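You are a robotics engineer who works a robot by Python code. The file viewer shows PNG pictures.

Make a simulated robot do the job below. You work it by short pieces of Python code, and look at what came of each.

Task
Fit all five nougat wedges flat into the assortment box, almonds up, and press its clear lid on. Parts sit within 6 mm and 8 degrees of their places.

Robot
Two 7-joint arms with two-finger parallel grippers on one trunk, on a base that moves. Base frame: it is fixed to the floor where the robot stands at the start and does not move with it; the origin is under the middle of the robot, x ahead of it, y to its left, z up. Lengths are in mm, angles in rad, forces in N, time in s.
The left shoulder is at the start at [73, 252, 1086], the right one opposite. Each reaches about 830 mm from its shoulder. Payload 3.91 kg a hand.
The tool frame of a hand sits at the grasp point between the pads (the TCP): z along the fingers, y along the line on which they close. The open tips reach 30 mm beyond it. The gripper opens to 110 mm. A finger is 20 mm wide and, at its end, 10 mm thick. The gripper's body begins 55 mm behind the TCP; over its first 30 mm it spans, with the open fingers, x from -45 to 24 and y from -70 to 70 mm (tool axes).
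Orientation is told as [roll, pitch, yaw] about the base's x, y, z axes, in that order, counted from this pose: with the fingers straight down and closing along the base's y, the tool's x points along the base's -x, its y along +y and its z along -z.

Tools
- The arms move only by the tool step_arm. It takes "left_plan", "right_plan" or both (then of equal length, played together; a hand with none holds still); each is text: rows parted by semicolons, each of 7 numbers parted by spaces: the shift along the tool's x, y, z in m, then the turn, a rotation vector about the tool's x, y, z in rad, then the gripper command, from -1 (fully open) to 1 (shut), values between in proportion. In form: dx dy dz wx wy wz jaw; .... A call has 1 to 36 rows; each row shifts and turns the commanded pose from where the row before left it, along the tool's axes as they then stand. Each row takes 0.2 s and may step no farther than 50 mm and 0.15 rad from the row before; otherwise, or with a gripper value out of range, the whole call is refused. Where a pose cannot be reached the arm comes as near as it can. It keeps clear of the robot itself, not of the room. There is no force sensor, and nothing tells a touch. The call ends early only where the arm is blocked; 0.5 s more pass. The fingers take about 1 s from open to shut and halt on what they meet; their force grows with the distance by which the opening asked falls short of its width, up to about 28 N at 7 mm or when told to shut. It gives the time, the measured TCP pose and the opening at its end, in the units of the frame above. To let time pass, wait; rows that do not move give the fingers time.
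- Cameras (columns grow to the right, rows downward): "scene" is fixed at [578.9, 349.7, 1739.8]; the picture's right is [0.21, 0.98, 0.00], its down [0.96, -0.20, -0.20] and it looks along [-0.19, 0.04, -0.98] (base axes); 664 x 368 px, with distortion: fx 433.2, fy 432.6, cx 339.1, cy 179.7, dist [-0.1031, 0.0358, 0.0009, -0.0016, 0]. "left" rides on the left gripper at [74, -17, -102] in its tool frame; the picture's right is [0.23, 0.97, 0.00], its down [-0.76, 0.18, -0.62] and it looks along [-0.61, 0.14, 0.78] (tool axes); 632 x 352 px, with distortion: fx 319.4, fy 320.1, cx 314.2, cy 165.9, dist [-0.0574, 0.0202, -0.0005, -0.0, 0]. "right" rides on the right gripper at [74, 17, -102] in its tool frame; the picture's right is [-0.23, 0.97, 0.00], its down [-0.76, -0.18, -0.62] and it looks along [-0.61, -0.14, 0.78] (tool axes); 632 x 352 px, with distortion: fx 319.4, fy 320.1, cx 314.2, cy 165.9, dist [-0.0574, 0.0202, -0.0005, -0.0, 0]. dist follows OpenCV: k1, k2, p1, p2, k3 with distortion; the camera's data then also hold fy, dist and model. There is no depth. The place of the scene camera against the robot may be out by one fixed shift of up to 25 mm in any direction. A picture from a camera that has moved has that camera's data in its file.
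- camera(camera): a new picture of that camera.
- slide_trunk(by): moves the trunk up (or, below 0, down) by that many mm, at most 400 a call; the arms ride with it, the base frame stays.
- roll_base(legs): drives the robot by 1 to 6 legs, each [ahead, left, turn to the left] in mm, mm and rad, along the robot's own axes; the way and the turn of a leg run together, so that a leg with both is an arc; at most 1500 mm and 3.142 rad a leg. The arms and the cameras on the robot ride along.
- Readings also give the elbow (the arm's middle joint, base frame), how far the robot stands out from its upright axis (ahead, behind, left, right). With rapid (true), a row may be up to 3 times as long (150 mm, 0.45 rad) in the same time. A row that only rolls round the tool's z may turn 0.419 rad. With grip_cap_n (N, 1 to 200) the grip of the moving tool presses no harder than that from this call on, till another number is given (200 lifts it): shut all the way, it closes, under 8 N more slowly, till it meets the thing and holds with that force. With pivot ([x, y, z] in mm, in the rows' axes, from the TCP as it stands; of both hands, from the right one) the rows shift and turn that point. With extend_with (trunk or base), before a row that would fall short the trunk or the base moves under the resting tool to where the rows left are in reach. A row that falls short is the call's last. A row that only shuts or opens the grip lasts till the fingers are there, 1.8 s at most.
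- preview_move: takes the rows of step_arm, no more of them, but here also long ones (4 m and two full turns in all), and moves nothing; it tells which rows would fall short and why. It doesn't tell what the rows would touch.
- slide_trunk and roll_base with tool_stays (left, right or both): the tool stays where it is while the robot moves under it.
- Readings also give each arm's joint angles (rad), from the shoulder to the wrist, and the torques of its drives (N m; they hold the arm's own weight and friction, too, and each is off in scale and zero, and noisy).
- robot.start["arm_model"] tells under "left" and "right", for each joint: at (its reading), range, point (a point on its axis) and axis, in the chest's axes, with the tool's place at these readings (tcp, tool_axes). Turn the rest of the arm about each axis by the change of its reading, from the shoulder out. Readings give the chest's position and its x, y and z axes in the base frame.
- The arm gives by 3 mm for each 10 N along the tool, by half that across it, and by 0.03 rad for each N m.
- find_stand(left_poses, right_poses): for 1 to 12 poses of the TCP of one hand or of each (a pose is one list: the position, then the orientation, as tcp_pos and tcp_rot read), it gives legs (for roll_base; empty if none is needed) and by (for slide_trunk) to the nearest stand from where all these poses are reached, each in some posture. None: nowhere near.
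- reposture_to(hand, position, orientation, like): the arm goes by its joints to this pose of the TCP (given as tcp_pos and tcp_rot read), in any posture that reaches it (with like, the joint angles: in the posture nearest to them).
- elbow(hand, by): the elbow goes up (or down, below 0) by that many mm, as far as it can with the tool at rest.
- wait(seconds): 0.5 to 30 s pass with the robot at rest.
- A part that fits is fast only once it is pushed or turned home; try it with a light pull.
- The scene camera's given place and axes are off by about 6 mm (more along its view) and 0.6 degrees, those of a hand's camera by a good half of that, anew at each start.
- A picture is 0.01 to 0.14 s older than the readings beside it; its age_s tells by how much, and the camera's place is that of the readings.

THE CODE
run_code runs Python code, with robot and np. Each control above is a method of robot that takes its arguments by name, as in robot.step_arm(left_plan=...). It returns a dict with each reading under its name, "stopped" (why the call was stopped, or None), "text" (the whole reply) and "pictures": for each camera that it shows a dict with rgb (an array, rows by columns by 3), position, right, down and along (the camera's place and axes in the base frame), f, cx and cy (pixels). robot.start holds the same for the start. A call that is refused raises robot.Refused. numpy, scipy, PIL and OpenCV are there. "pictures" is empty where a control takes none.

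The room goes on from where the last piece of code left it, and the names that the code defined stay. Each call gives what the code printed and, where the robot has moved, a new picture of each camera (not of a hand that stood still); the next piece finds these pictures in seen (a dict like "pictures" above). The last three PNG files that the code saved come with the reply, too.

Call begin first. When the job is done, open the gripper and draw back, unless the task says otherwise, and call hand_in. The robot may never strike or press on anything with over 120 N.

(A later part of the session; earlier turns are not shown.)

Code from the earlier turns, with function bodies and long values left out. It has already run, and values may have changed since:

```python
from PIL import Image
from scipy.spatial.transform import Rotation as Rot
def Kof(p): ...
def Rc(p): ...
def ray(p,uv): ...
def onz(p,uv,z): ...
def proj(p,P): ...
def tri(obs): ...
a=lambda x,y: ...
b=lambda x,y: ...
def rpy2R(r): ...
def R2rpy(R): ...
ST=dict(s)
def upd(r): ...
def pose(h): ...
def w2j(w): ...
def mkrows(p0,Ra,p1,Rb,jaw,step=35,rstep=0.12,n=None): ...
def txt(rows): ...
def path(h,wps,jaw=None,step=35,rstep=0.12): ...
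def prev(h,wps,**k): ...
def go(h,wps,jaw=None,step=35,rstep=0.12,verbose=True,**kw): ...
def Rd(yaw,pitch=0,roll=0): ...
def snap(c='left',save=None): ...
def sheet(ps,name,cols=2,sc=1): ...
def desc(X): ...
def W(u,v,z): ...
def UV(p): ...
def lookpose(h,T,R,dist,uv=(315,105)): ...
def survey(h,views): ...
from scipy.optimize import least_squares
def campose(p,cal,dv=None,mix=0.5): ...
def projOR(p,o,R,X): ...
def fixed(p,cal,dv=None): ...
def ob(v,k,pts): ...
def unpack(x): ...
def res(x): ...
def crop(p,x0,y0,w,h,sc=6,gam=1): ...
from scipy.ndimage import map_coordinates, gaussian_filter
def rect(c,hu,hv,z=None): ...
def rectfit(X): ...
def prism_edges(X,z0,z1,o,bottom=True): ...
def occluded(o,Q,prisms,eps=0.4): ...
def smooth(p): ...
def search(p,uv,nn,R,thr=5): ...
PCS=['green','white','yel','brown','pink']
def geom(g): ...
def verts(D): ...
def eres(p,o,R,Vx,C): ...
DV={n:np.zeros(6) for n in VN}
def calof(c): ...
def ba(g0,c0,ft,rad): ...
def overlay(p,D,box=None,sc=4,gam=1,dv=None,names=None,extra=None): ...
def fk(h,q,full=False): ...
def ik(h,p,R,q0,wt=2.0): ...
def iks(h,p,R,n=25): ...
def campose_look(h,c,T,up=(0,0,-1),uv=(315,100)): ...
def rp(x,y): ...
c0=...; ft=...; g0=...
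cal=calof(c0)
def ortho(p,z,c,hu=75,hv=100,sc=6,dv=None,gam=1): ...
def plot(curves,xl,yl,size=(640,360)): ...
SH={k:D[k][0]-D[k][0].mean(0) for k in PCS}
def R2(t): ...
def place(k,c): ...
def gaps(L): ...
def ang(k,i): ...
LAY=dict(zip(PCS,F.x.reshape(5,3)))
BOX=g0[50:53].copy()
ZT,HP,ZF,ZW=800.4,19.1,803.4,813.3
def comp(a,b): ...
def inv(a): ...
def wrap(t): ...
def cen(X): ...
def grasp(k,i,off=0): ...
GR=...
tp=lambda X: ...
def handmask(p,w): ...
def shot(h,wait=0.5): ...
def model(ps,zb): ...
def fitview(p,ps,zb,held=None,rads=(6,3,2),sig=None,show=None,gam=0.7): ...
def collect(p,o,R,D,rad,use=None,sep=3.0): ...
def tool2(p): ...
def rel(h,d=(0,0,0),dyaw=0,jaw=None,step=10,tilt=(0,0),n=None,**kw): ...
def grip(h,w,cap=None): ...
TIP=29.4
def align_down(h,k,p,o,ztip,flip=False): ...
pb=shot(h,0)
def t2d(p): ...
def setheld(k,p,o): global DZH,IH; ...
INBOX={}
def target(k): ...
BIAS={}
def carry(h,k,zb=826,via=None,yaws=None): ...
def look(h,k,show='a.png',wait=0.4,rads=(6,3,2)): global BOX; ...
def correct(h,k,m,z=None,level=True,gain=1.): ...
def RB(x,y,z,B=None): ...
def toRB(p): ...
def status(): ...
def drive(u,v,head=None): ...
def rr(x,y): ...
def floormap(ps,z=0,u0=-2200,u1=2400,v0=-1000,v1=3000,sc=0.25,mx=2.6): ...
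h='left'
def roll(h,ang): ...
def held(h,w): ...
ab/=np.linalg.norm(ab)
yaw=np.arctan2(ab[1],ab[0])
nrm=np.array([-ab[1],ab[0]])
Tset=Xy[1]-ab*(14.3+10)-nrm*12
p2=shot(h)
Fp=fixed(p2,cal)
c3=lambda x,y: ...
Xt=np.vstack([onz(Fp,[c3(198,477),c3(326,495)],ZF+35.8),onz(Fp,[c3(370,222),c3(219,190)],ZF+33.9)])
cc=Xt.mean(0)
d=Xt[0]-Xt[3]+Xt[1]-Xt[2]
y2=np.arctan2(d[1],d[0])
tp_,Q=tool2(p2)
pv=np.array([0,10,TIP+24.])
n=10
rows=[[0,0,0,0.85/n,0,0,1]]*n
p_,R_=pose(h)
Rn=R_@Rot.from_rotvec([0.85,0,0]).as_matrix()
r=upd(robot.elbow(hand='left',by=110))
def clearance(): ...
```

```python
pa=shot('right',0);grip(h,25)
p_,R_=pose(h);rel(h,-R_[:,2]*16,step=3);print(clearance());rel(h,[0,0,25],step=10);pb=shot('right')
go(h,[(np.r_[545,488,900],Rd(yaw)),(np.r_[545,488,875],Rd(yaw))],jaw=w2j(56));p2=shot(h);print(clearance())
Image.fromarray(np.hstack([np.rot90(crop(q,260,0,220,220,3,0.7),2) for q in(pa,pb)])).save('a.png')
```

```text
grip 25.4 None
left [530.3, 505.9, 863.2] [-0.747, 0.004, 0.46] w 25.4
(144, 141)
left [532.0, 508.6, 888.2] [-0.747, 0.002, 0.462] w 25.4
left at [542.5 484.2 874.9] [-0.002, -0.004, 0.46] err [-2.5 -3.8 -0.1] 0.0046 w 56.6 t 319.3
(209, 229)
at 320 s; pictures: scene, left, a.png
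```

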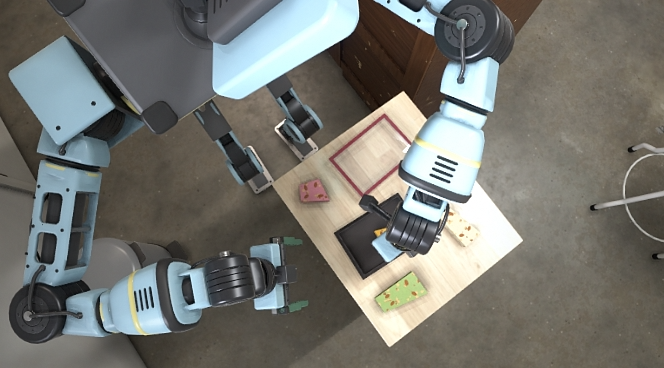

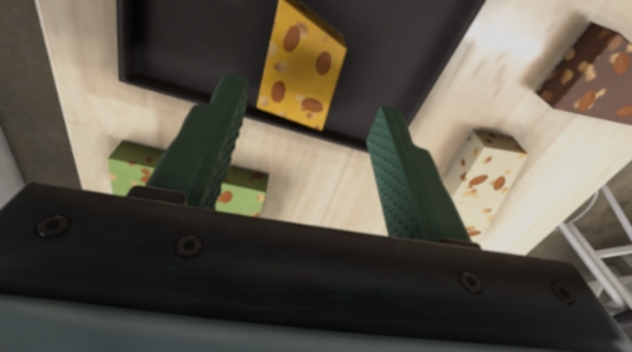

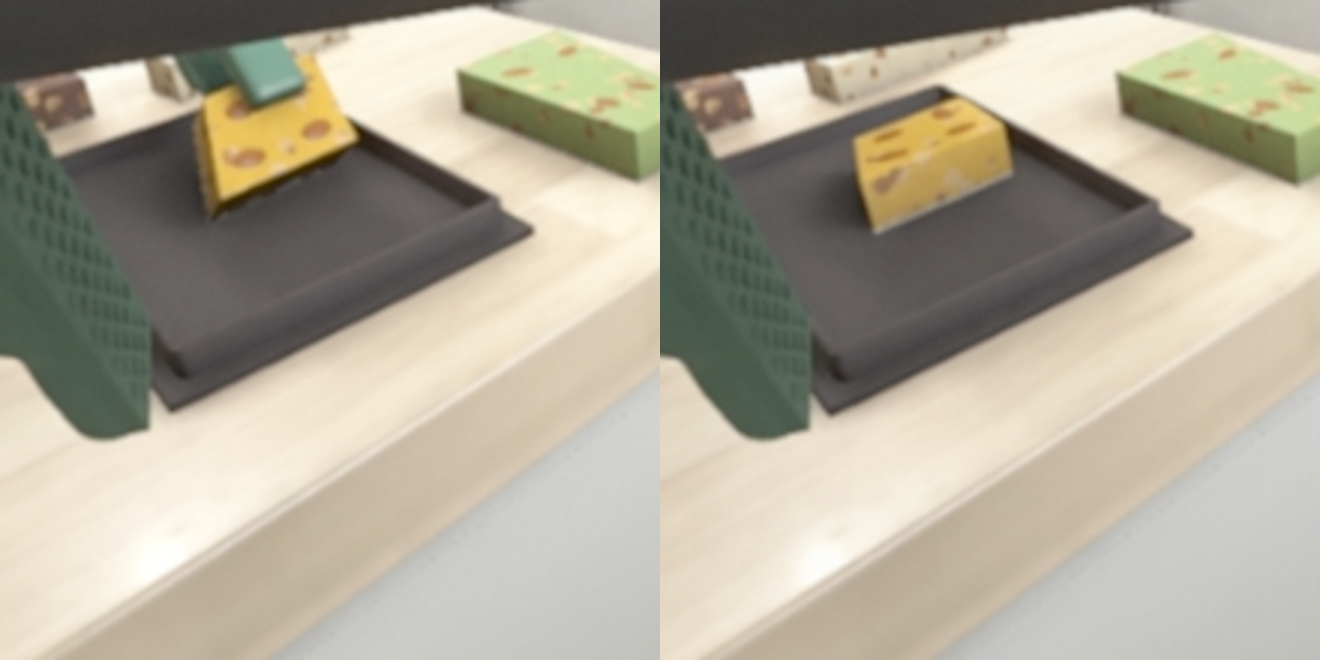

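```python
def guess(p,k,uvs,z):
    X=onz(fixed(p,cal),uvs,z)[:,:2];A=SH[k];c=X.mean(0);H=A.T@(X-c);t=np.arctan2(H[0,1]-H[1,0],H[0,0]+H[1,1]);return np.r_[c,t]
k='yel';c=guess(p2,k,[(279,-2),(256,108),(321,130),(347,48)],823)
o=fitview(p2,{k:c,'box':BOX},{k:ZF+0.5},held=k,show='a.png');print(comp(inv(o['box']),o[k]),LAY[k])
g=comp(o[k],GR[k][0]);tp_,Q=tool2(p2);rel(h,np.r_[g[:2]-tp_[:2],-12],wrap(g[2]-R2rpy(Q)[2]));p=shot(h)
o=fitview(p,{k:o[k],'box':BOX},{k:ZF+0.5},held=k,show='a.png');print(comp(inv(o['box']),o[k]))
```

```text
yel n=77 rms=0.29 d=[-0.64 -0.54] -0.2deg sd=[0.21 0.15]
  box n=62 rms=0.07 d=[ 0.22 -1.13] 0.0deg sd=[0.24 0.22]
  cam dz,tilt,held dz [0.03 0.   0.06 1.63]
[14.9   9.98  0.8 ] [24.79 21.76  0.86]
left [540.9, 477.8, 863.6] [-0.003, -0.002, 0.428] w 56.6
  yel n=81 rms=0.30 d=[0.53 1.54] 0.0deg sd=[0.2  0.15]
  box n=67 rms=0.37 d=[1.08 0.64] -0.1deg sd=[0.22 0.19]
  cam dz,tilt,held dz [-0.67 -0.36  0.47  2.1 ]
[14.49  9.9   0.8 ]
at 321 s; pictures: scene, left, a.png
```

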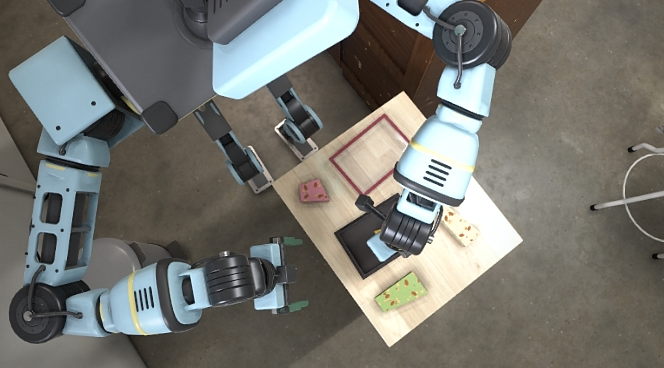

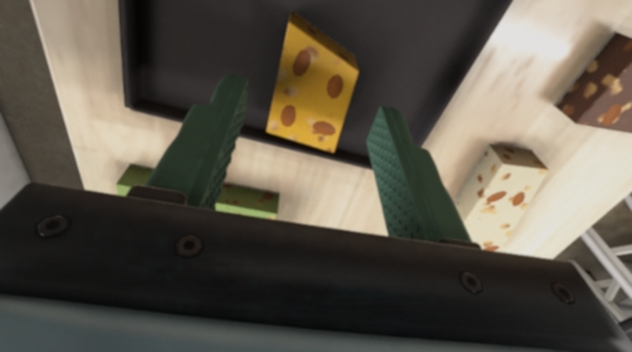

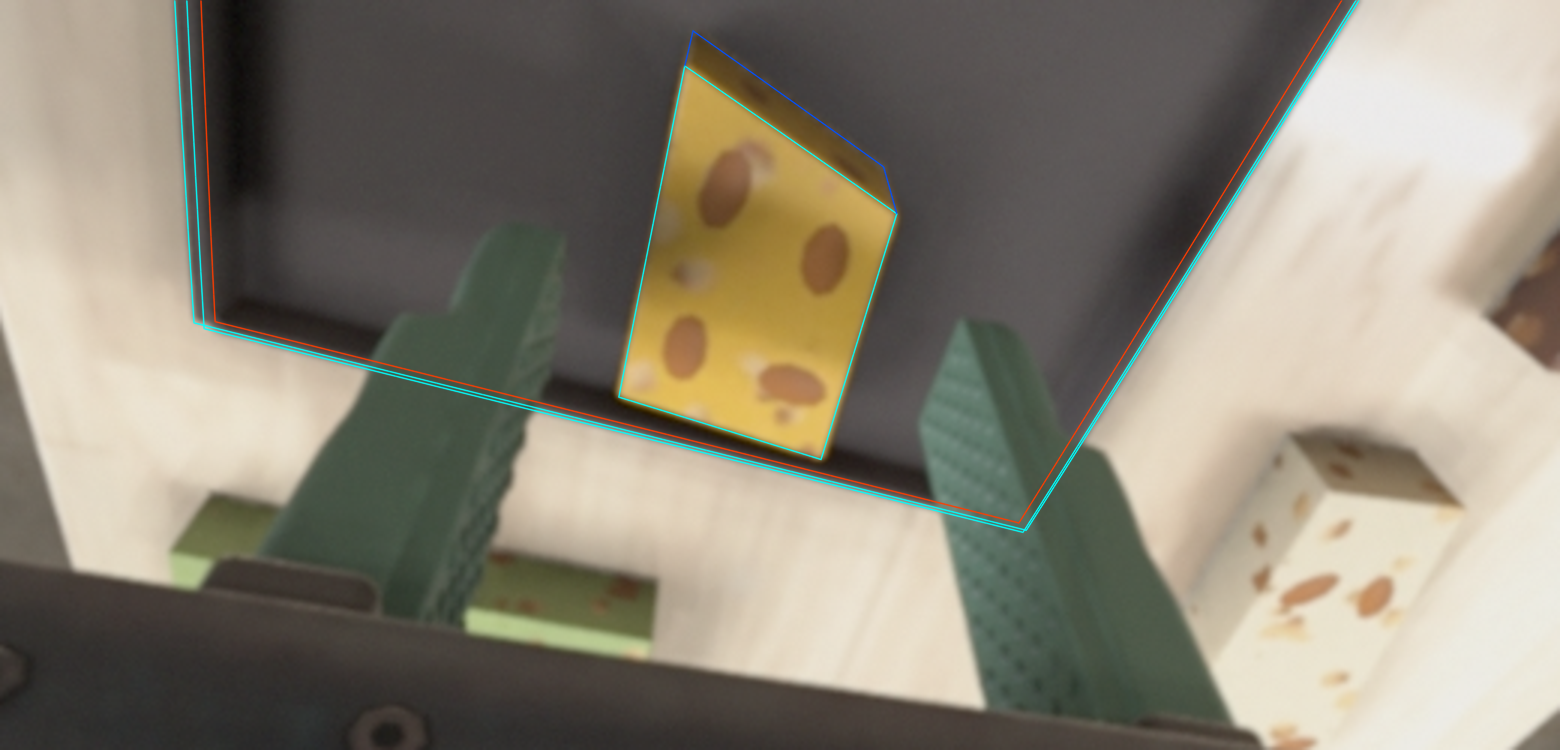

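```python
def smooth(p):
    if 'lin' not in p: p['lin']=np.stack([gaussian_filter((p['rgb'][...,c]/255.)**2.2,0.6) for c in range(3)],-1)
    return p['lin']
def search(p,uv,nn,R,thr=5):
    im=smooth(p);ts=np.arange(-R-1,R+1.01,0.25);tt=np.c_[-nn[:,1],nn[:,0]]
    prof=0
    for k in(-1,0,1):
        q=uv[:,None]+ts[None,:,None]*nn[:,None]+k*tt[:,None]
        prof=prof+np.stack([map_coordinates(im[...,c],[q[...,1],q[...,0]],order=1,mode='nearest') for c in range(3)],-1)/3
    prof=prof*255/2.2/(prof.mean(1,keepdims=True)+0.004)**(1-1/2.2)
    g=np.linalg.norm(prof[:,4:]-prof[:,:-4],axis=-1);t2=ts[2:-2]
    g=gaussian_filter(g,(0,1.2));j=g.argmax(1);ok=(j>0)&(j<g.shape[1]-1);j=np.clip(j,1,g.shape[1]-2);i=np.arange(len(j))
    den=g[i,j-1]-2*g[i,j]+g[i,j+1];off=t2[j]+0.25*0.5*(g[i,j-1]-g[i,j+1])/np.where(den==0,-1,den)
    return uv+off[:,None]*nn,ok&(g[i,j]>thr),g[i,j]
OLD=(g0.copy(),c0.copy(),ft.copy(),{n:v.copy() for n,v in DV.items()})
for rad in(2.5,2): g0,c0,ft=ba(g0,c0,ft,rad)
cal=calof(c0);print(cal,ft,g0[:5],g0[45:]);D=geom(g0)
for k in D: print(k,desc(D[k][0]))
```

```text
5841 0.34321115236969846
5885 0.31735702336406874
{'scene': array([11.02, -4.81, -9.76,  3.84, -0.62,  1.42]), 'left': array([ 0.53,  0.63,  9.36, -7.69,  4.06,  4.05]), 'right': array([-0.02, -0.06, -4.33, -1.5 ,  6.62,  0.39]), 'pre': array([ 0.41, -0.06, -0.09])} [ 9.68 55.43 29.25] [799.82 819.8  826.18 803.81 813.54] [354.34 485.2    0.49  57.81  82.62 529.73 462.68   0.35  59.64  84.55 487.01 510.24   0.42 218.26 188.18   3.48   6.24]
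green c [657.1  477.32] len [ 35.7 100.5  55.7  98. ] ang [ 90.6 100.9  78.4  90.2] area 4492
white c [541.53 628.  ] len [97.9 45.4 99.7 29.4] ang [90.5 90.3 80.5 98.8] area 3670
yel c [610.15 569.16] len [53.8 36.7 45.5 36.5] ang [ 70.1  96.4  80.8 112.7] area 1745
brown c [440.26 614.08] len [42.4 54.  25.4 61.3] ang [ 78.6  83.8 110.7  86.9] area 1916
pink c [405.32 335.41] len [37.1 61.9 52.9 44.3] ang [100.9  93.9  66.   99.2] area 2303
lid c [354.34 485.2 ] len [115.6 165.2 115.6 165.2] ang [90. 90. 90. 90.] area 19105
box c [529.73 462.68] len [119.3 169.1 119.3 169.1] ang [90. 90. 90. 90.] area 20171
tab c [487.01 510.24] len [436.5 376.4 436.5 376.4] ang [90. 90. 90. 90.] area 164288
wall c [529.73 462.68] len [106.8 156.6 106.8 156.6] ang [90. 90. 90. 90.] area 16725
at 321 s; pictures: none, as the robot has not moved
```

```python
ZT,HP,ZF,ZW=799.8,20.0,803.8,813.5;ZB={k:ZT for k in PCS+['lid']}
SH={k:D[k][0]-D[k][0].mean(0) for k in PCS};POSE={k:np.r_[D[k][0].mean(0),0.] for k in PCS};BOX=g0[50:53].copy();LID=g0[45:48].copy()
cal['none']=np.zeros(6);HU,HV=51.0,76.0
F=least_squares(lambda x:np.concatenate(list(gaps(dict(zip(PCS,x.reshape(5,3)))).values()))-1.6,np.array([LAY[k] for k in PCS],float).ravel())
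LAY=dict(zip(PCS,F.x.reshape(5,3)));print(LAY,np.concatenate(list(gaps(LAY).values())))
GR={'yel':grasp('yel',0),'brown':grasp('brown',0),'pink':grasp('pink',0,-3),'white':grasp('white',1,-1.5),'green':grasp('green',0,-1)}
k='yel'
for q in(p2,p):
    o=fitview(q,{k:o[k],'box':BOX},{k:ZF},held=k,show='a.png');print(comp(inv(o['box']),o[k]))
```

```text
{'green': array([ -0.  , -51.54,   1.16]), 'white': array([-0.  , 55.7 ,  2.64]), 'yel': array([24.79, 21.97,  0.86]), 'brown': array([ 20.74, -14.26,   1.19]), 'pink': array([-27.01,   5.35,  -0.08])} [1.55 1.65 2.05 1.7  1.78 1.98 1.54 1.66 1.8  2.08 2.02 1.86 1.74 1.91 1.86 1.79 1.7  1.51 1.45 1.94 1.51 1.49 1.71 1.83 1.62 1.24 1.88 1.85 1.4
 1.84 1.42 1.45]
yel w 35.2 wmax 35.6 along 31.6 / 53.8 18.3 / 45.5
brown w 56.9 wmax 59.4 along 18.9 / 42.4 14.5 / 25.4
pink w 51.6 wmax 55.1 along 20.4 / 37.1 21.1 / 52.9
white w 98.1 wmax 98.3 along 17.6 / 45.4 17.4 / 29.4
green w 98.3 wmax 98.4 along 22.0 / 35.7 22.4 / 55.7
  yel n=76 rms=0.15 d=[-0.03 -1.16] -0.0deg sd=[0.2  0.15]
  box n=62 rms=0.07 d=[ 0.27 -1.11] -0.0deg sd=[0.24 0.22]
  cam dz,tilt,held dz [ 0.31  0.01 -0.02 -0.76]
[15.37 10.1   0.8 ]
  yel n=80 rms=0.15 d=[0.61 1.61] 0.0deg sd=[0.2  0.15]
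  box n=45 rms=0.11 d=[0.83 0.57] -0.1deg sd=[0.22 0.19]
  cam dz,tilt,held dz [-0.39 -0.11  0.12 -0.21]
[15.39 10.04  0.8 ]
at 321 s; pictures: a.png
```

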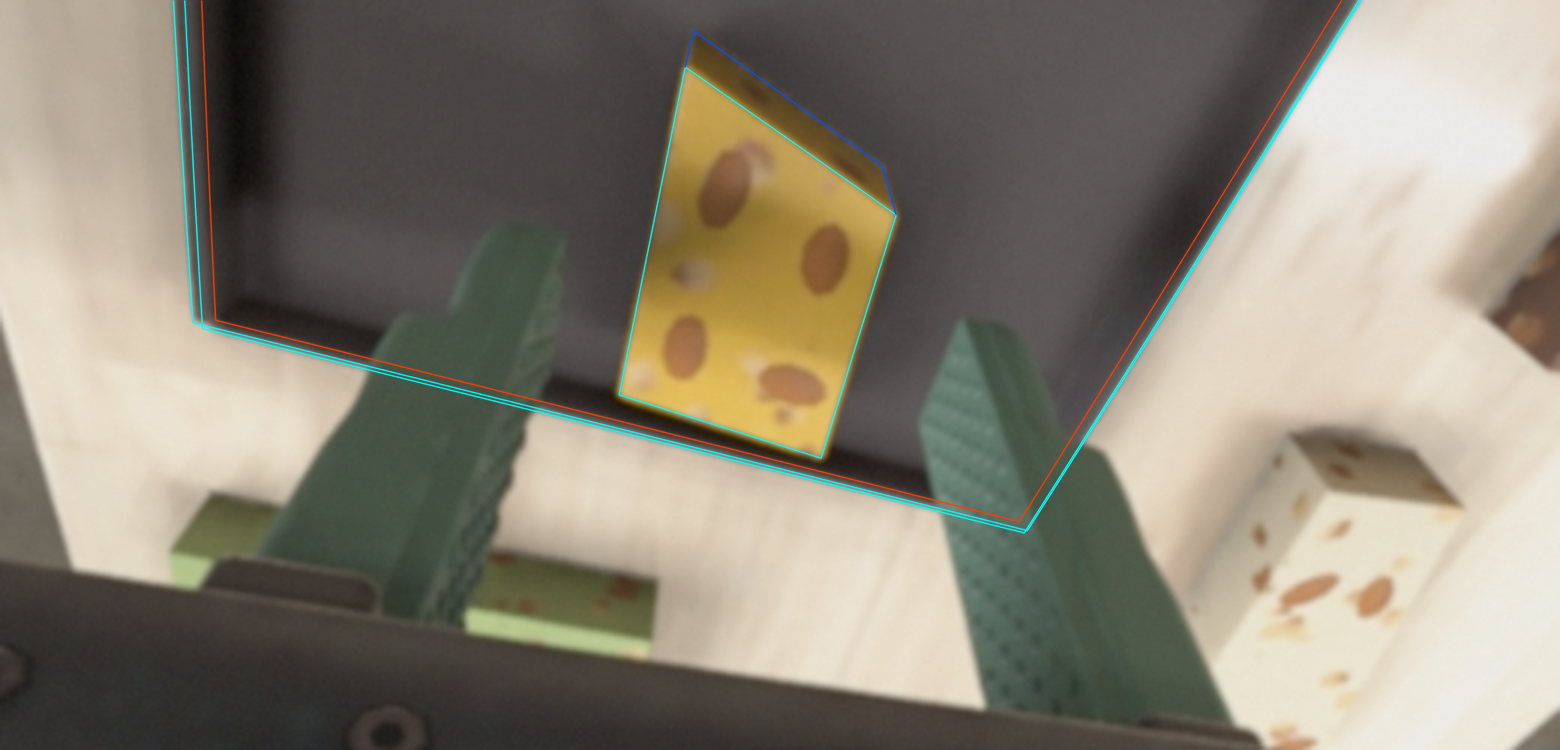

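```python
align_down(h,k,p,o,ZF+6)
grip(h,GR[k][1]-1.9,8)
def inhand(h,k,zb=None,show=None,wait=0.5):
    p=shot(h,wait);t,z=t2d(p)
    o=fitview(p,{k:comp(t,IH)},{k:z-DZH},held=k,show=show,sig={k:3},rads=(4,2))
    ih=comp(inv(t),o[k]);print('  t=%.1f w=%.1f in hand'%(ST['time'],ST[h+'_grip_width']),ih[:2],np.degrees(ih[2]).round(2),'dz',p['x'][3].round(2));return p
pg=shot(h);og=fitview(pg,{k:o[k],'box':BOX},{k:ZF})
t,z=t2d(pg);IH=comp(inv(t),og[k]);DZH=z+pg['x'][0]-ZF;print(IH,DZH)
rel(h,[0,0,2.5]);Q_=[inhand(h,k,wait=w_) for w_ in(0,0.5,1,2)]
Image.fromarray(np.hstack([crop(q,240,0,150,200,2,0.7) for q in[pg]+Q_])).save('a.png')
```

```text
left [541.3, 478.0, 864.0] [0.001, 0.003, 0.419] w 56.6
left [541.4, 476.8, 838.4] [0.001, 0.005, 0.419] w 56.6
grip 35.6 None
  yel n=54 rms=0.22 d=[-0.94 -1.04] 0.1deg sd=[0.12 0.15]
  box n=20 rms=0.12 d=[ 0.14 -0.34] -0.1deg sd=[0.21 0.16]
  cam dz,tilt,held dz [ 0.42  0.31 -0.17  0.  ]
[-1.07  0.03  0.74] 35.12132780078673
left [541.1, 478.3, 840.1] [0.001, 0.005, 0.419] w 35.6
  yel n=75 rms=0.17 d=[0.14 0.09] 0.0deg sd=[0.17 0.18]
  cam dz,tilt,held dz [-0.    0.1  -0.12 -0.36]
  t=325.3 w=35.6 in hand [-0.9   0.05] 42.25 dz -0.36
  yel n=74 rms=0.16 d=[0.15 0.1 ] 0.0deg sd=[0.17 0.18]
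  cam dz,tilt,held dz [ 0.    0.09 -0.1  -0.36]
  t=325.8 w=35.6 in hand [-0.89  0.05] 42.24 dz -0.36
  yel n=74 rms=0.16 d=[0.16 0.1 ] 0.0deg sd=[0.17 0.18]
  cam dz,tilt,held dz [-0.    0.09 -0.07 -0.37]
  t=326.8 w=35.6 in hand [-0.88  0.05] 42.24 dz -0.37
  yel n=74 rms=0.17 d=[0.14 0.08] 0.0deg sd=[0.17 0.18]
  cam dz,tilt,held dz [ 0.    0.1  -0.14 -0.34]
  t=328.8 w=35.6 in hand [-0.91  0.05] 42.24 dz -0.34
at 329 s; pictures: scene, left, a.png
```

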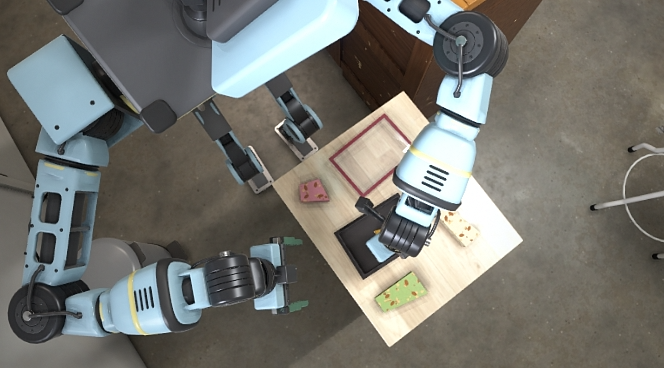

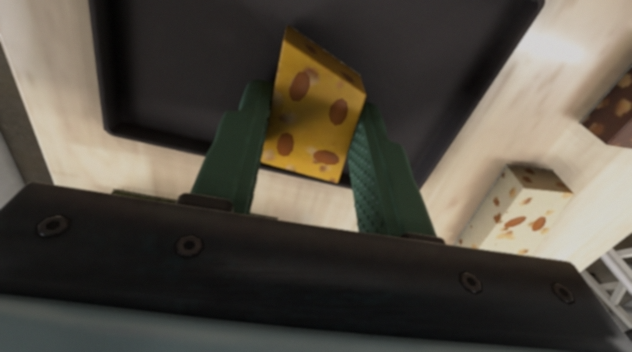

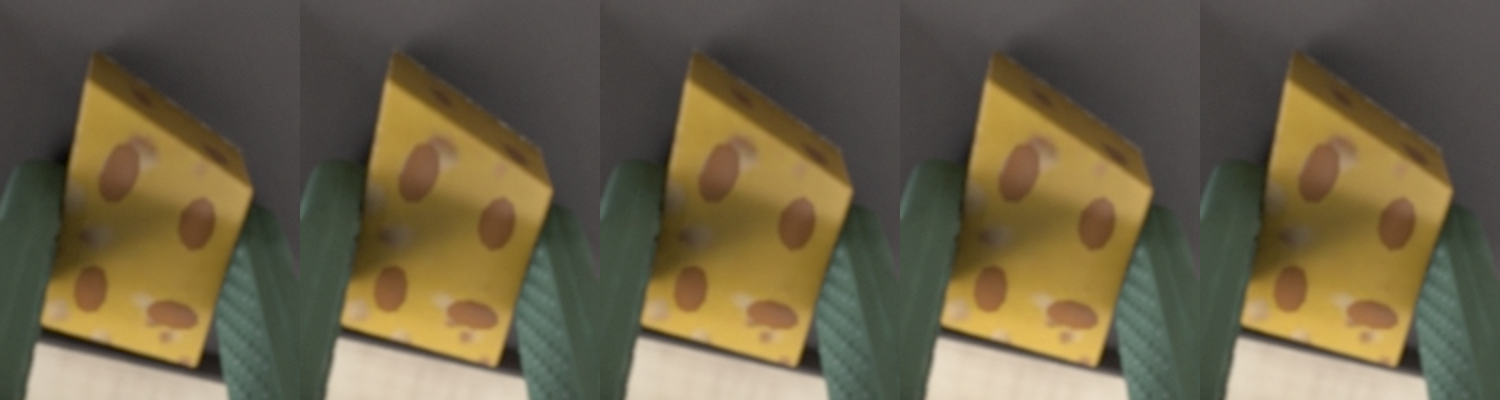

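```python
eb=R2(BOX[2]);rel(h,np.r_[eb@[-12,-20],1.5],-0.3,step=20);inhand(h,k,wait=0)
rel(h,np.r_[eb@[12,20],-1],0.3,step=20);inhand(h,k,wait=0)
def look(h,k,show='a.png',wait=0.5,rads=(5,3,2)):
    p=shot(h,wait);t,z=t2d(p);ps={k:comp(t,IH),'box':BOX};zb={k:z-DZH}
    for kk,c in INBOX.items(): ps[kk]=comp(BOX,c);zb[kk]=ZF
    o=fitview(p,ps,zb,held=k,show=show,sig={kk:2 for kk in ps},rads=rads)
    L={kk:comp(inv(o['box']),o[kk]) for kk in o if kk!='box'}
    e=L[k]-(LAY[k]+BIAS.get(k,0));e[2]=wrap(e[2]);zz=zb[k]+p['x'][0]+p['x'][3]*0.5
    print('ERR in tray frame',e[:2],'%.2f deg'%np.degrees(e[2]),'bottom z %.1f'%zz,'tilt mrad',R2rpy(tool2(p)[1])[:2]*1000,'w',p['w'])
    LL=dict(LAY);LL.update(INBOX);LL.update(L);print({a_:b_.round(1).tolist() for a_,b_ in gaps(LL).items() if k[0] in a_.split('-')})
    return dict(p=p,o=o,e=e,z=zz,L=L,t=t)
m=look(h,k,None,0);correct(h,k,m,gain=0.85);m=look(h,k)
```

```text
left [538.7, 454.6, 841.8] [0.002, 0.004, 0.116] w 35.6
  yel n=77 rms=0.23 d=[0.15 0.08] -0.1deg sd=[0.17 0.14]
  cam dz,tilt,held dz [-0.    0.07 -0.26 -0.28]
  t=329.9 w=35.6 in hand [-0.91  0.09] 42.06 dz -0.28
left [543.8, 478.1, 839.8] [0.002, 0.005, 0.417] w 35.6
  yel n=72 rms=0.72 d=[0.11 0.05] -0.1deg sd=[0.17 0.19]
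  cam dz,tilt,held dz [ 0.   -0.02 -0.11 -0.1 ]
  t=330.9 w=35.6 in hand [-0.95  0.02] 42.07 dz -0.1
  yel n=49 rms=0.39 d=[0.17 0.1 ] -0.0deg sd=[0.19 0.19]
  box n=50 rms=0.66 d=[0.75 0.63] 0.1deg sd=[0.21 0.16]
  cam dz,tilt,held dz [ 0.26 -0.77 -0.12 -0.34]
ERR in tray frame [ -8.78 -12.48] -3.54 deg bottom z 805.8 tilt mrad [2.01 4.3 ] w 35.6
{'y-far': [11.5, 9.0], 'w-y': [14.3, 11.1], 'p-y': [-3.4, -5.2], 'b-y': [-8.1, -11.4]}
corr [ 3.3  12.58] 3.01
left [546.1, 489.4, 841.4] [0.002, 0.005, 0.466] w 35.6
  yel n=52 rms=0.14 d=[0.15 0.11] 0.0deg sd=[0.19 0.2 ]
  box n=40 rms=0.12 d=[ 1.1 -0.3] -0.0deg sd=[0.27 0.18]
  cam dz,tilt,held dz [ 0.36 -0.15 -0.05 -0.28]
ERR in tray frame [-2.12 -2.21] -0.59 deg bottom z 806.5 tilt mrad [1.91 4.74] w 35.6
{'y-far': [4.0, 3.4], 'w-y': [3.7, 2.9], 'p-y': [-0.0, 0.1], 'b-y': [-0.2, -0.8]}
at 332 s; pictures: scene, left, a.png
```

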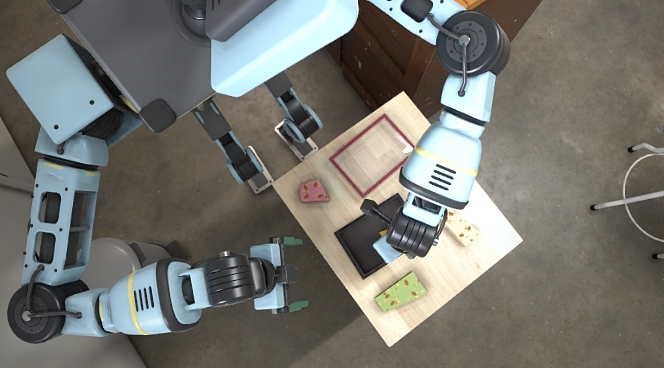

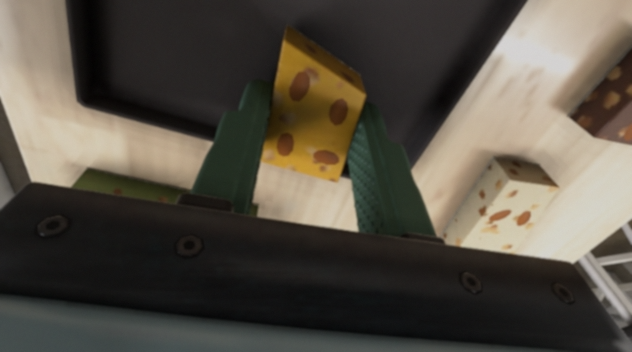

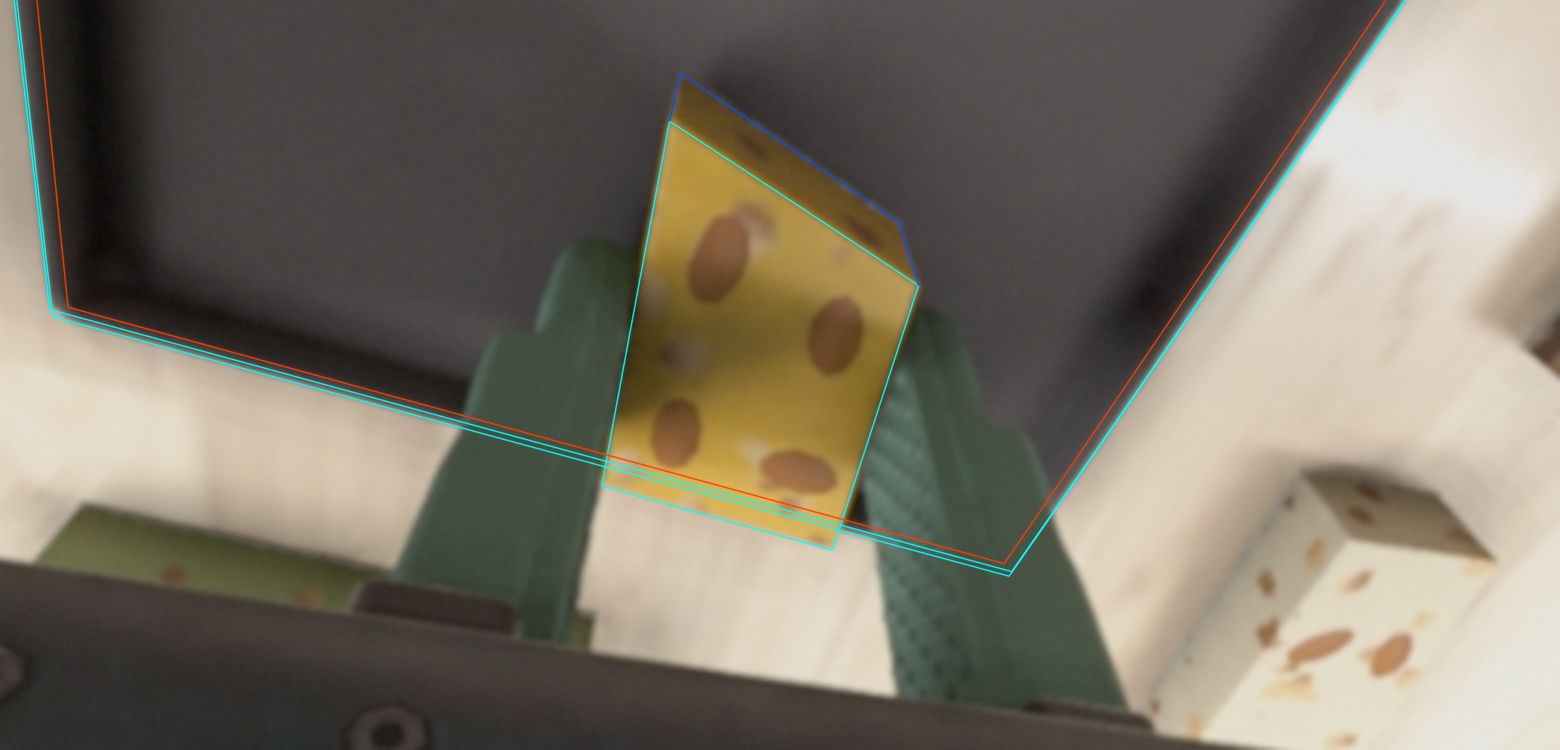

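```python
BIAS={'yel':np.array([0.7,-0.1,0]),'brown':np.array([0.7,0.2,0]),'pink':np.array([0.,0,0])}
def servo(h,k,z,tol=0.35,tola=0.4,nmax=4,m=None,show='a.png'):
    for i in range(nmax):
        if m is None: m=look(h,k,show)
        if np.abs(m['e'][:2]).max()<tol and abs(np.degrees(m['e'][2]))<tola and abs(m['z']-z)<1.0: return m
        correct(h,k,m,z,gain=0.9);m=None
    return look(h,k,show)
m=servo(h,k,805.3,m=m)
```

```text
corr [1.72 2.67] 0.53
left [547.0, 493.3, 840.4] [-0.003, -0.002, 0.483] w 35.6
  yel n=52 rms=0.16 d=[0.18 0.08] 0.0deg sd=[0.19 0.19]
  box n=37 rms=0.13 d=[ 0.57 -0.08] 0.0deg sd=[0.25 0.18]
  cam dz,tilt,held dz [-0.2  -0.12  0.05 -0.04]
ERR in tray frame [-0.12  0.38] 0.23 deg bottom z 805.2 tilt mrad [-1.73 -1.52] w 35.6
{'y-far': [1.1, 1.0], 'w-y': [1.3, 1.1], 'p-y': [1.9, 2.4], 'b-y': [1.5, 1.8]}
corr [ 0.22 -0.29] -0.21
left [547.2, 492.1, 840.7] [-0.003, 0.0, 0.483] w 35.6
  yel n=52 rms=0.17 d=[0.16 0.08] 0.0deg sd=[0.19 0.2 ]
  box n=38 rms=0.14 d=[0.12 0.25] 0.1deg sd=[0.29 0.19]
  cam dz,tilt,held dz [-0.2  -0.19  0.02 -0.01]
ERR in tray frame [ 0.58 -0.08] 0.28 deg bottom z 805.1 tilt mrad [-2.07 -2.02] w 35.6
{'y-far': [0.4, 0.3], 'w-y': [1.9, 1.7], 'p-y': [2.6, 3.3], 'b-y': [1.0, 1.2]}
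corr [-0.51 -0.11] -0.25
left [546.2, 492.7, 840.8] [-0.001, -0.002, 0.472] w 35.6
  yel n=53 rms=0.18 d=[0.15 0.08] 0.0deg sd=[0.19 0.2 ]
  box n=39 rms=0.10 d=[-0.51  0.48] -0.1deg sd=[0.26 0.18]
  cam dz,tilt,held dz [ 0.66 -0.25 -0.02  0.  ]
ERR in tray frame [0.03 0.12] -0.22 deg bottom z 805.8 tilt mrad [-0.91 -1.95] w 35.6
{'y-far': [1.0, 0.7], 'w-y': [1.8, 1.3], 'p-y': [2.1, 2.4], 'b-y': [1.5, 1.3]}
at 336 s; pictures: scene, left, a.png
```

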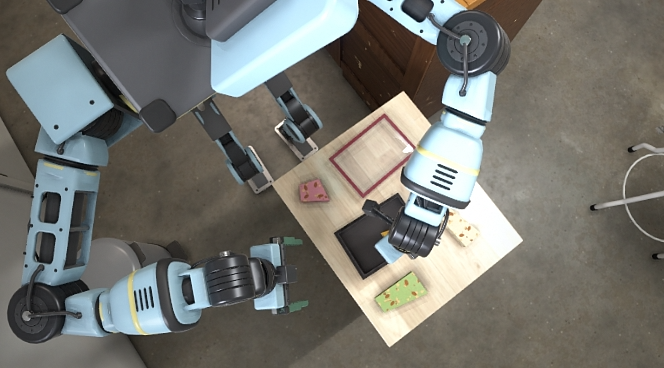

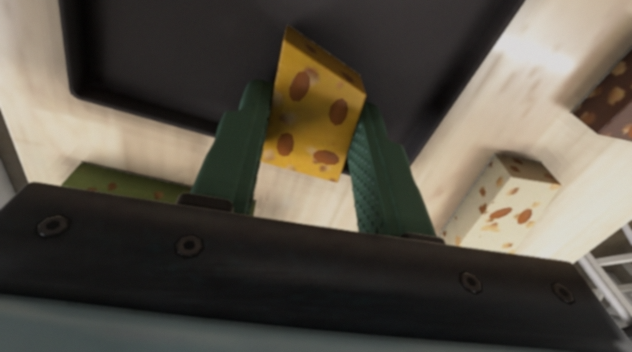

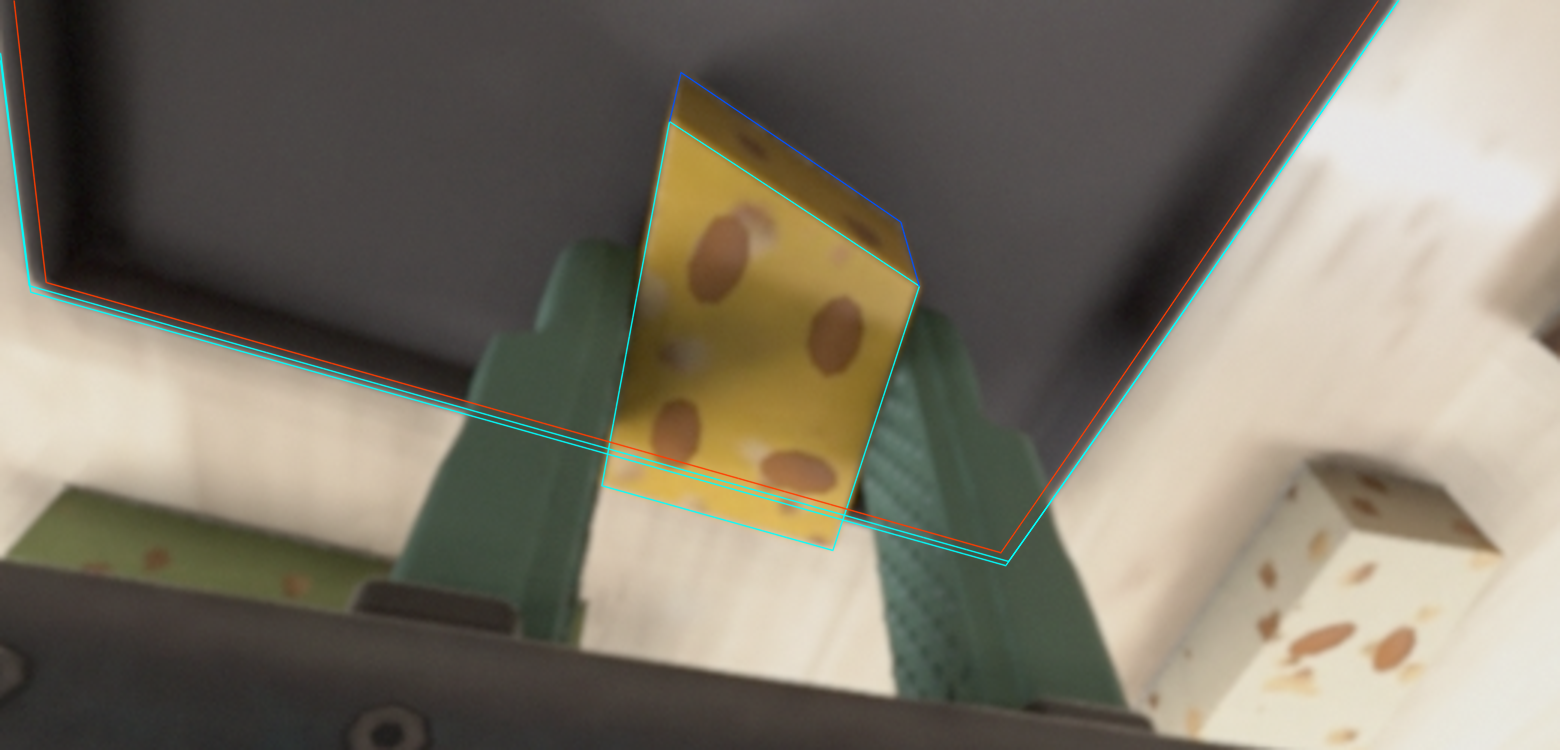

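```python
def release(h,k,m,extra=8):
    rel(h,[0,0,ZF-m['z']]);w=ST[h+'_grip_width'];grip(h,min(110,w+extra));rel(h,[0,0,12],step=4);rel(h,[0,0,25],step=12)
    INBOX[k]=m['L'][k];return check(h)
def check(h,show='a.png',rads=(5,3,2)):
    p=shot(h);ps={'box':BOX};ps.update({kk:comp(BOX,c) for kk,c in INBOX.items()})
    o=fitview(p,ps,{kk:ZF for kk in INBOX},show=show,sig={kk:2 for kk in ps},rads=rads)
    L={kk:comp(inv(o['box']),o[kk]) for kk in INBOX}
    for kk in L: e=L[kk]-LAY[kk];print(kk,'off layout',e[:2],np.degrees(wrap(e[2])).round(2))
    LL=dict(LAY);LL.update(L);print({a_:b_.round(1).tolist() for a_,b_ in gaps(LL).items() if any(kk[0] in a_.split('-') for kk in L)})
    return p,o,L
p,o,L=release(h,k,m);INBOX.update(L)
k='brown';g=comp(POSE[k],GR[k][0]);yaw=wrap(g[2]);print(yaw,wrap(comp(target(k),GR[k][0])[2]))
wps=[(np.r_[g[:2],890],Rd(yaw)),(np.r_[g[:2],862],None)];print(prev(h,wps));go(h,wps,jaw=w2j(76),step=25);print(clearance(),ST['left_joint angles'])
p=shot(h);o=fitview(p,{k:POSE[k],'white':POSE['white']},ZB,show='b.png')
```

```text
left [547.9, 492.2, 838.4] [-0.001, -0.002, 0.472] w 35.6
grip 43.3 None
left [546.6, 493.2, 851.5] [-0.001, -0.002, 0.472] w 43.3
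left [546.4, 492.0, 875.1] [-0.001, -0.002, 0.472] w 43.3
  box n=53 rms=0.09 d=[0.65 0.27] -0.0deg sd=[0.28 0.24]
  yel n=74 rms=0.16 d=[0.76 0.24] -0.0deg sd=[0.16 0.15]
  cam dz,tilt,held dz [ 0.37 -0.06  0.15  0.  ]
yel off layout [ 0.8  -0.02] -0.21
{'y-far': [1.0, 0.6], 'w-y': [1.9, 1.3], 'p-y': [2.2, 2.5], 'b-y': [1.4, 1.3]}
0.2554205083628487 1.7961115650895056
every row is in reach
left at [439.  614.8 862.1] [-0.002, 0.005, 0.257] err [-1.11  1.02  0.1 ]  w 76.5 t 341.4
(172, 146) [2.475, 0.7, -2.159, 1.81, 1.778, -1.18, 0.808]
  brown n=115 rms=0.30 d=[-0.04  0.31] -0.1deg sd=[0.16 0.12]
  white n=47 rms=0.41 d=[-0.56  0.85] 0.5deg sd=[0.38 0.35]
  cam dz,tilt,held dz [ 0.21 -0.12 -0.11  0.  ]
at 342 s; pictures: scene, left, a.png, b.png
```

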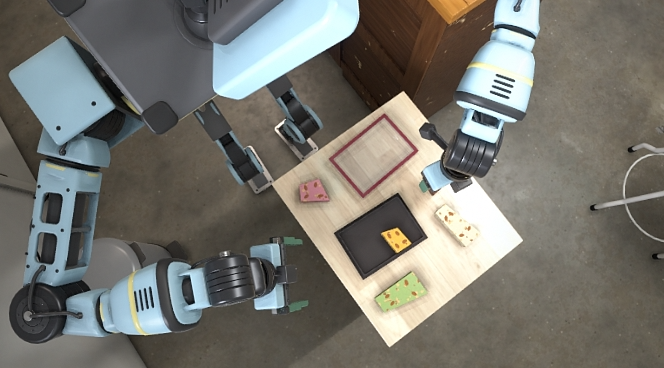

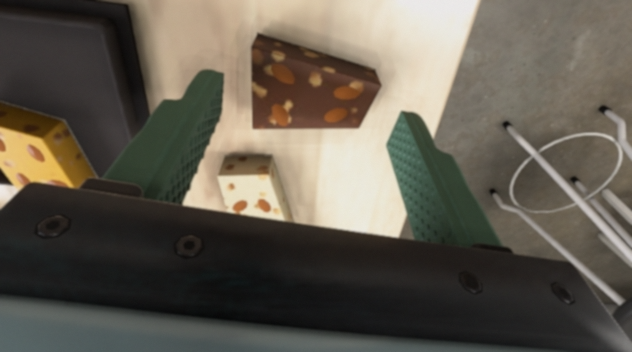

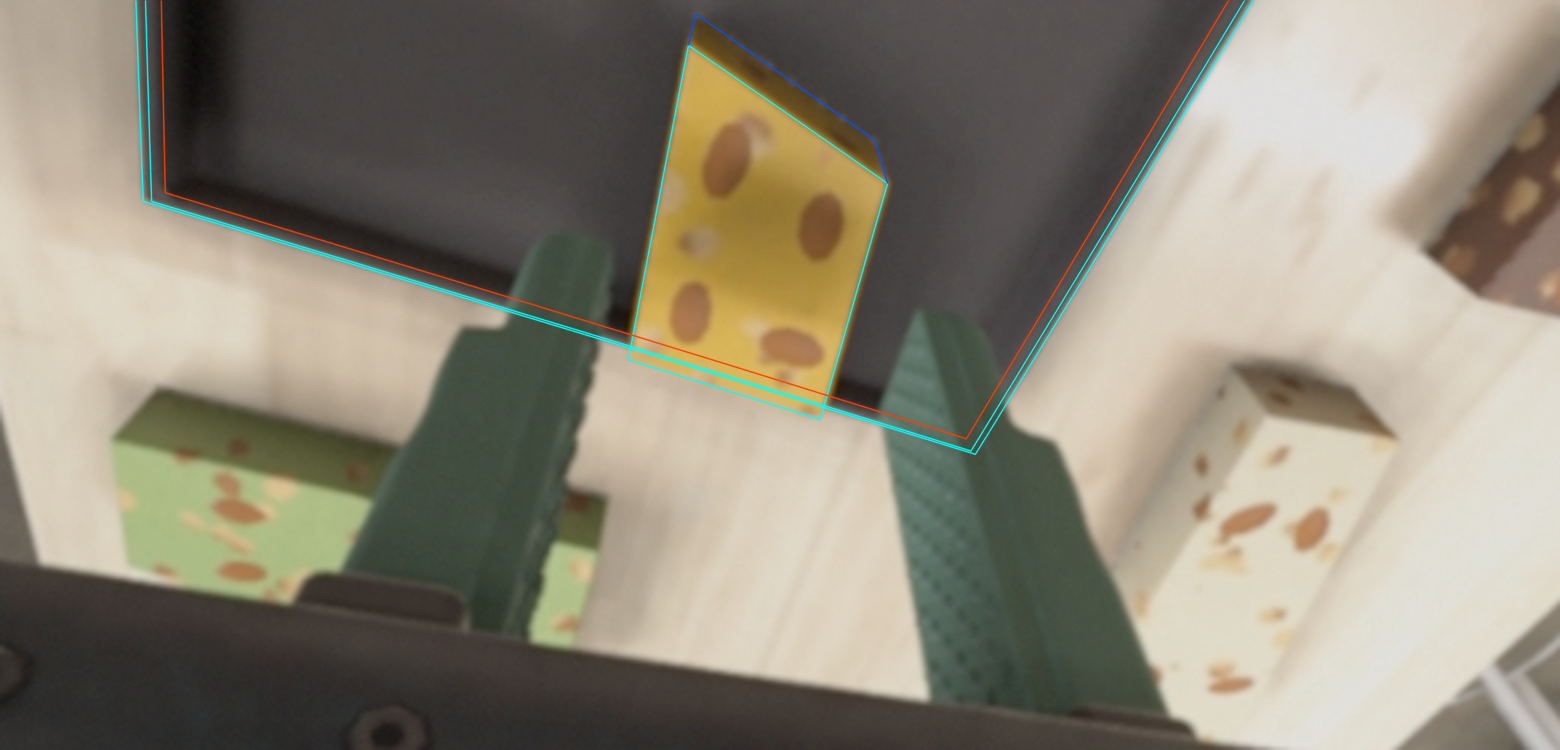

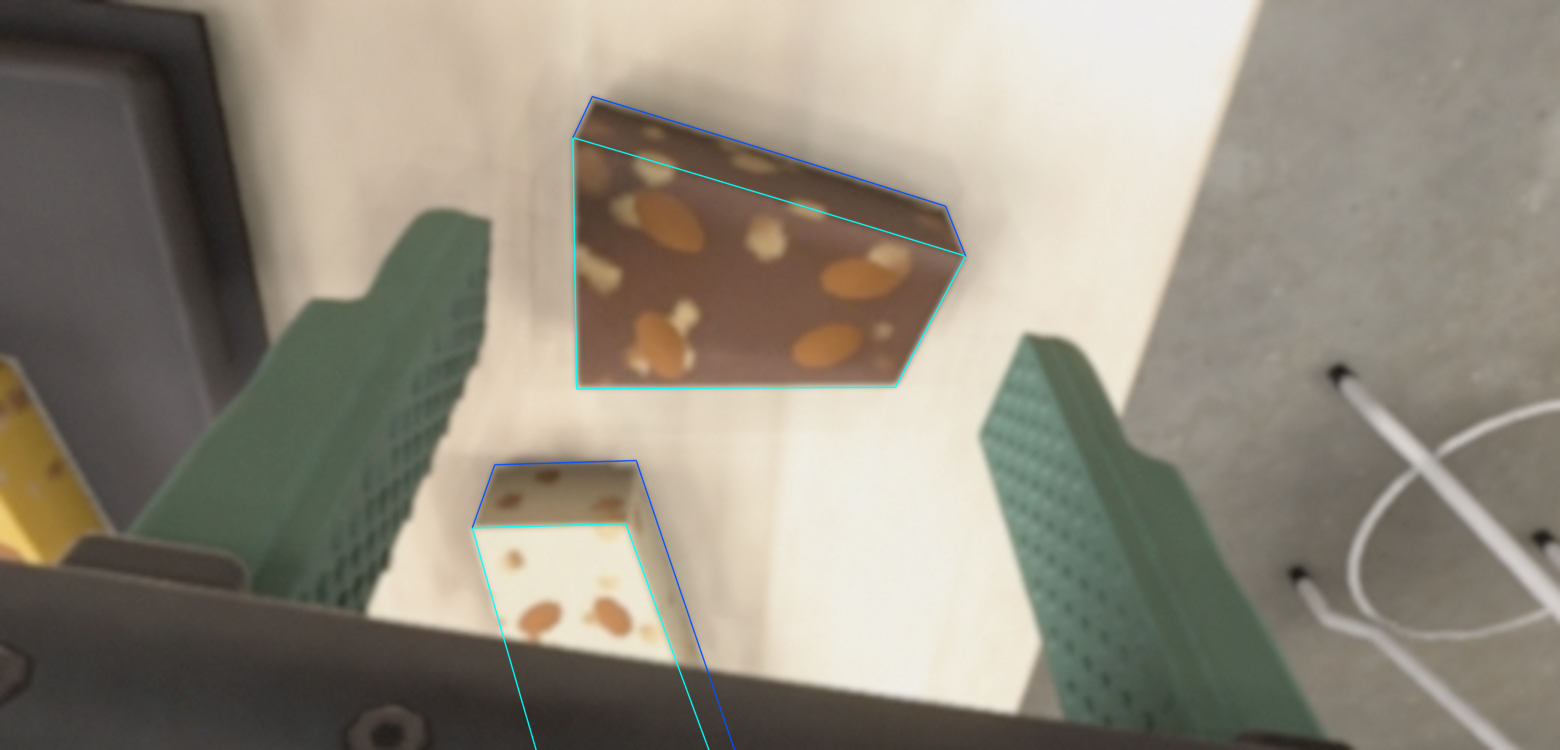

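```python
GR['brown']=grasp('brown',0,3)
def pick(h,k,p,o,dz,sq=1.8,flip=False,cap=8):
    global IH,DZH
    align_down(h,k,p,o,ZT+dz,flip)
    for i in range(2):
        p=shot(h);o=fitview(p,{k:o[k]},ZB);t,z=t2d(p);z+=p['x'][0];g=comp(o[k],GR[k][0]);d=np.r_[g[:2]-t[:2],ZT+dz+TIP-z];print('residual',d)
        if np.abs(d).max()<0.7: break
        rel(h,d*0.9)
    grip(h,GR[k][1]-sq,cap)
    pg=shot(h);og=fitview(pg,{k:o[k]},ZB)
    t,z=t2d(pg);IH=comp(inv(t),og[k]);DZH=z+pg['x'][0]-ZT;print('IH',IH[:2],np.degrees(IH[2]),DZH)
    rel(h,[0,0,3.5],step=2);Q_=[inhand(h,k,wait=w_) for w_ in(0.5,2)]
    Image.fromarray(np.hstack([crop(q,170,0,290,220,2,0.7) for q in[pg,Q_[-1]]])).save('a.png')
pick(h,k,p,o,11)
```

```text
brown w 56.1 wmax 58.7 along 22.0 / 42.4 17.5 / 25.4
left [444.4, 614.3, 862.3] [0.007, 0.001, 0.257] w 76.5
left [443.8, 614.7, 841.3] [0.007, -0.001, 0.257] w 76.5
  brown n=124 rms=0.37 d=[ 0.44 -0.24] 0.0deg sd=[0.13 0.09]
  cam dz,tilt,held dz [ 0.23 -0.13 -0.16  0.  ]
residual [ 0.25 -0.07 -1.65]
left [444.5, 614.2, 840.1] [0.007, -0.001, 0.257] w 76.5
  brown n=126 rms=0.35 d=[ 0.06 -0.24] 0.0deg sd=[0.13 0.1 ]
  cam dz,tilt,held dz [ 0.35 -0.14 -0.16  0.  ]
residual [-0.74  0.14  0.3 ]
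left [443.8, 614.4, 838.2] [0.007, -0.001, 0.257] w 76.5
grip 58.9 None
  brown n=96 rms=0.31 d=[0.24 0.76] 0.1deg sd=[0.15 0.12]
  cam dz,tilt,held dz [ 0.97 -0.03 -0.07  0.  ]
IH [-2.12  0.31] -14.767212092771981 41.147782414570884
left [442.5, 614.6, 843.0] [0.007, -0.001, 0.259] w 58.8
  brown n=96 rms=0.33 d=[0.21 0.04] 0.1deg sd=[0.16 0.12]
  cam dz,tilt,held dz [ 0.   -0.04 -0.12 -0.3 ]
  t=348.9 w=58.8 in hand [-1.9  0.3] -14.7 dz -0.3
  brown n=95 rms=0.34 d=[0.21 0.04] 0.1deg sd=[0.16 0.12]
  cam dz,tilt,held dz [-0.   -0.04 -0.13 -0.3 ]
  t=350.9 w=58.8 in hand [-1.9  0.3] -14.7 dz -0.3
at 351 s; pictures: scene, left, a.png
```

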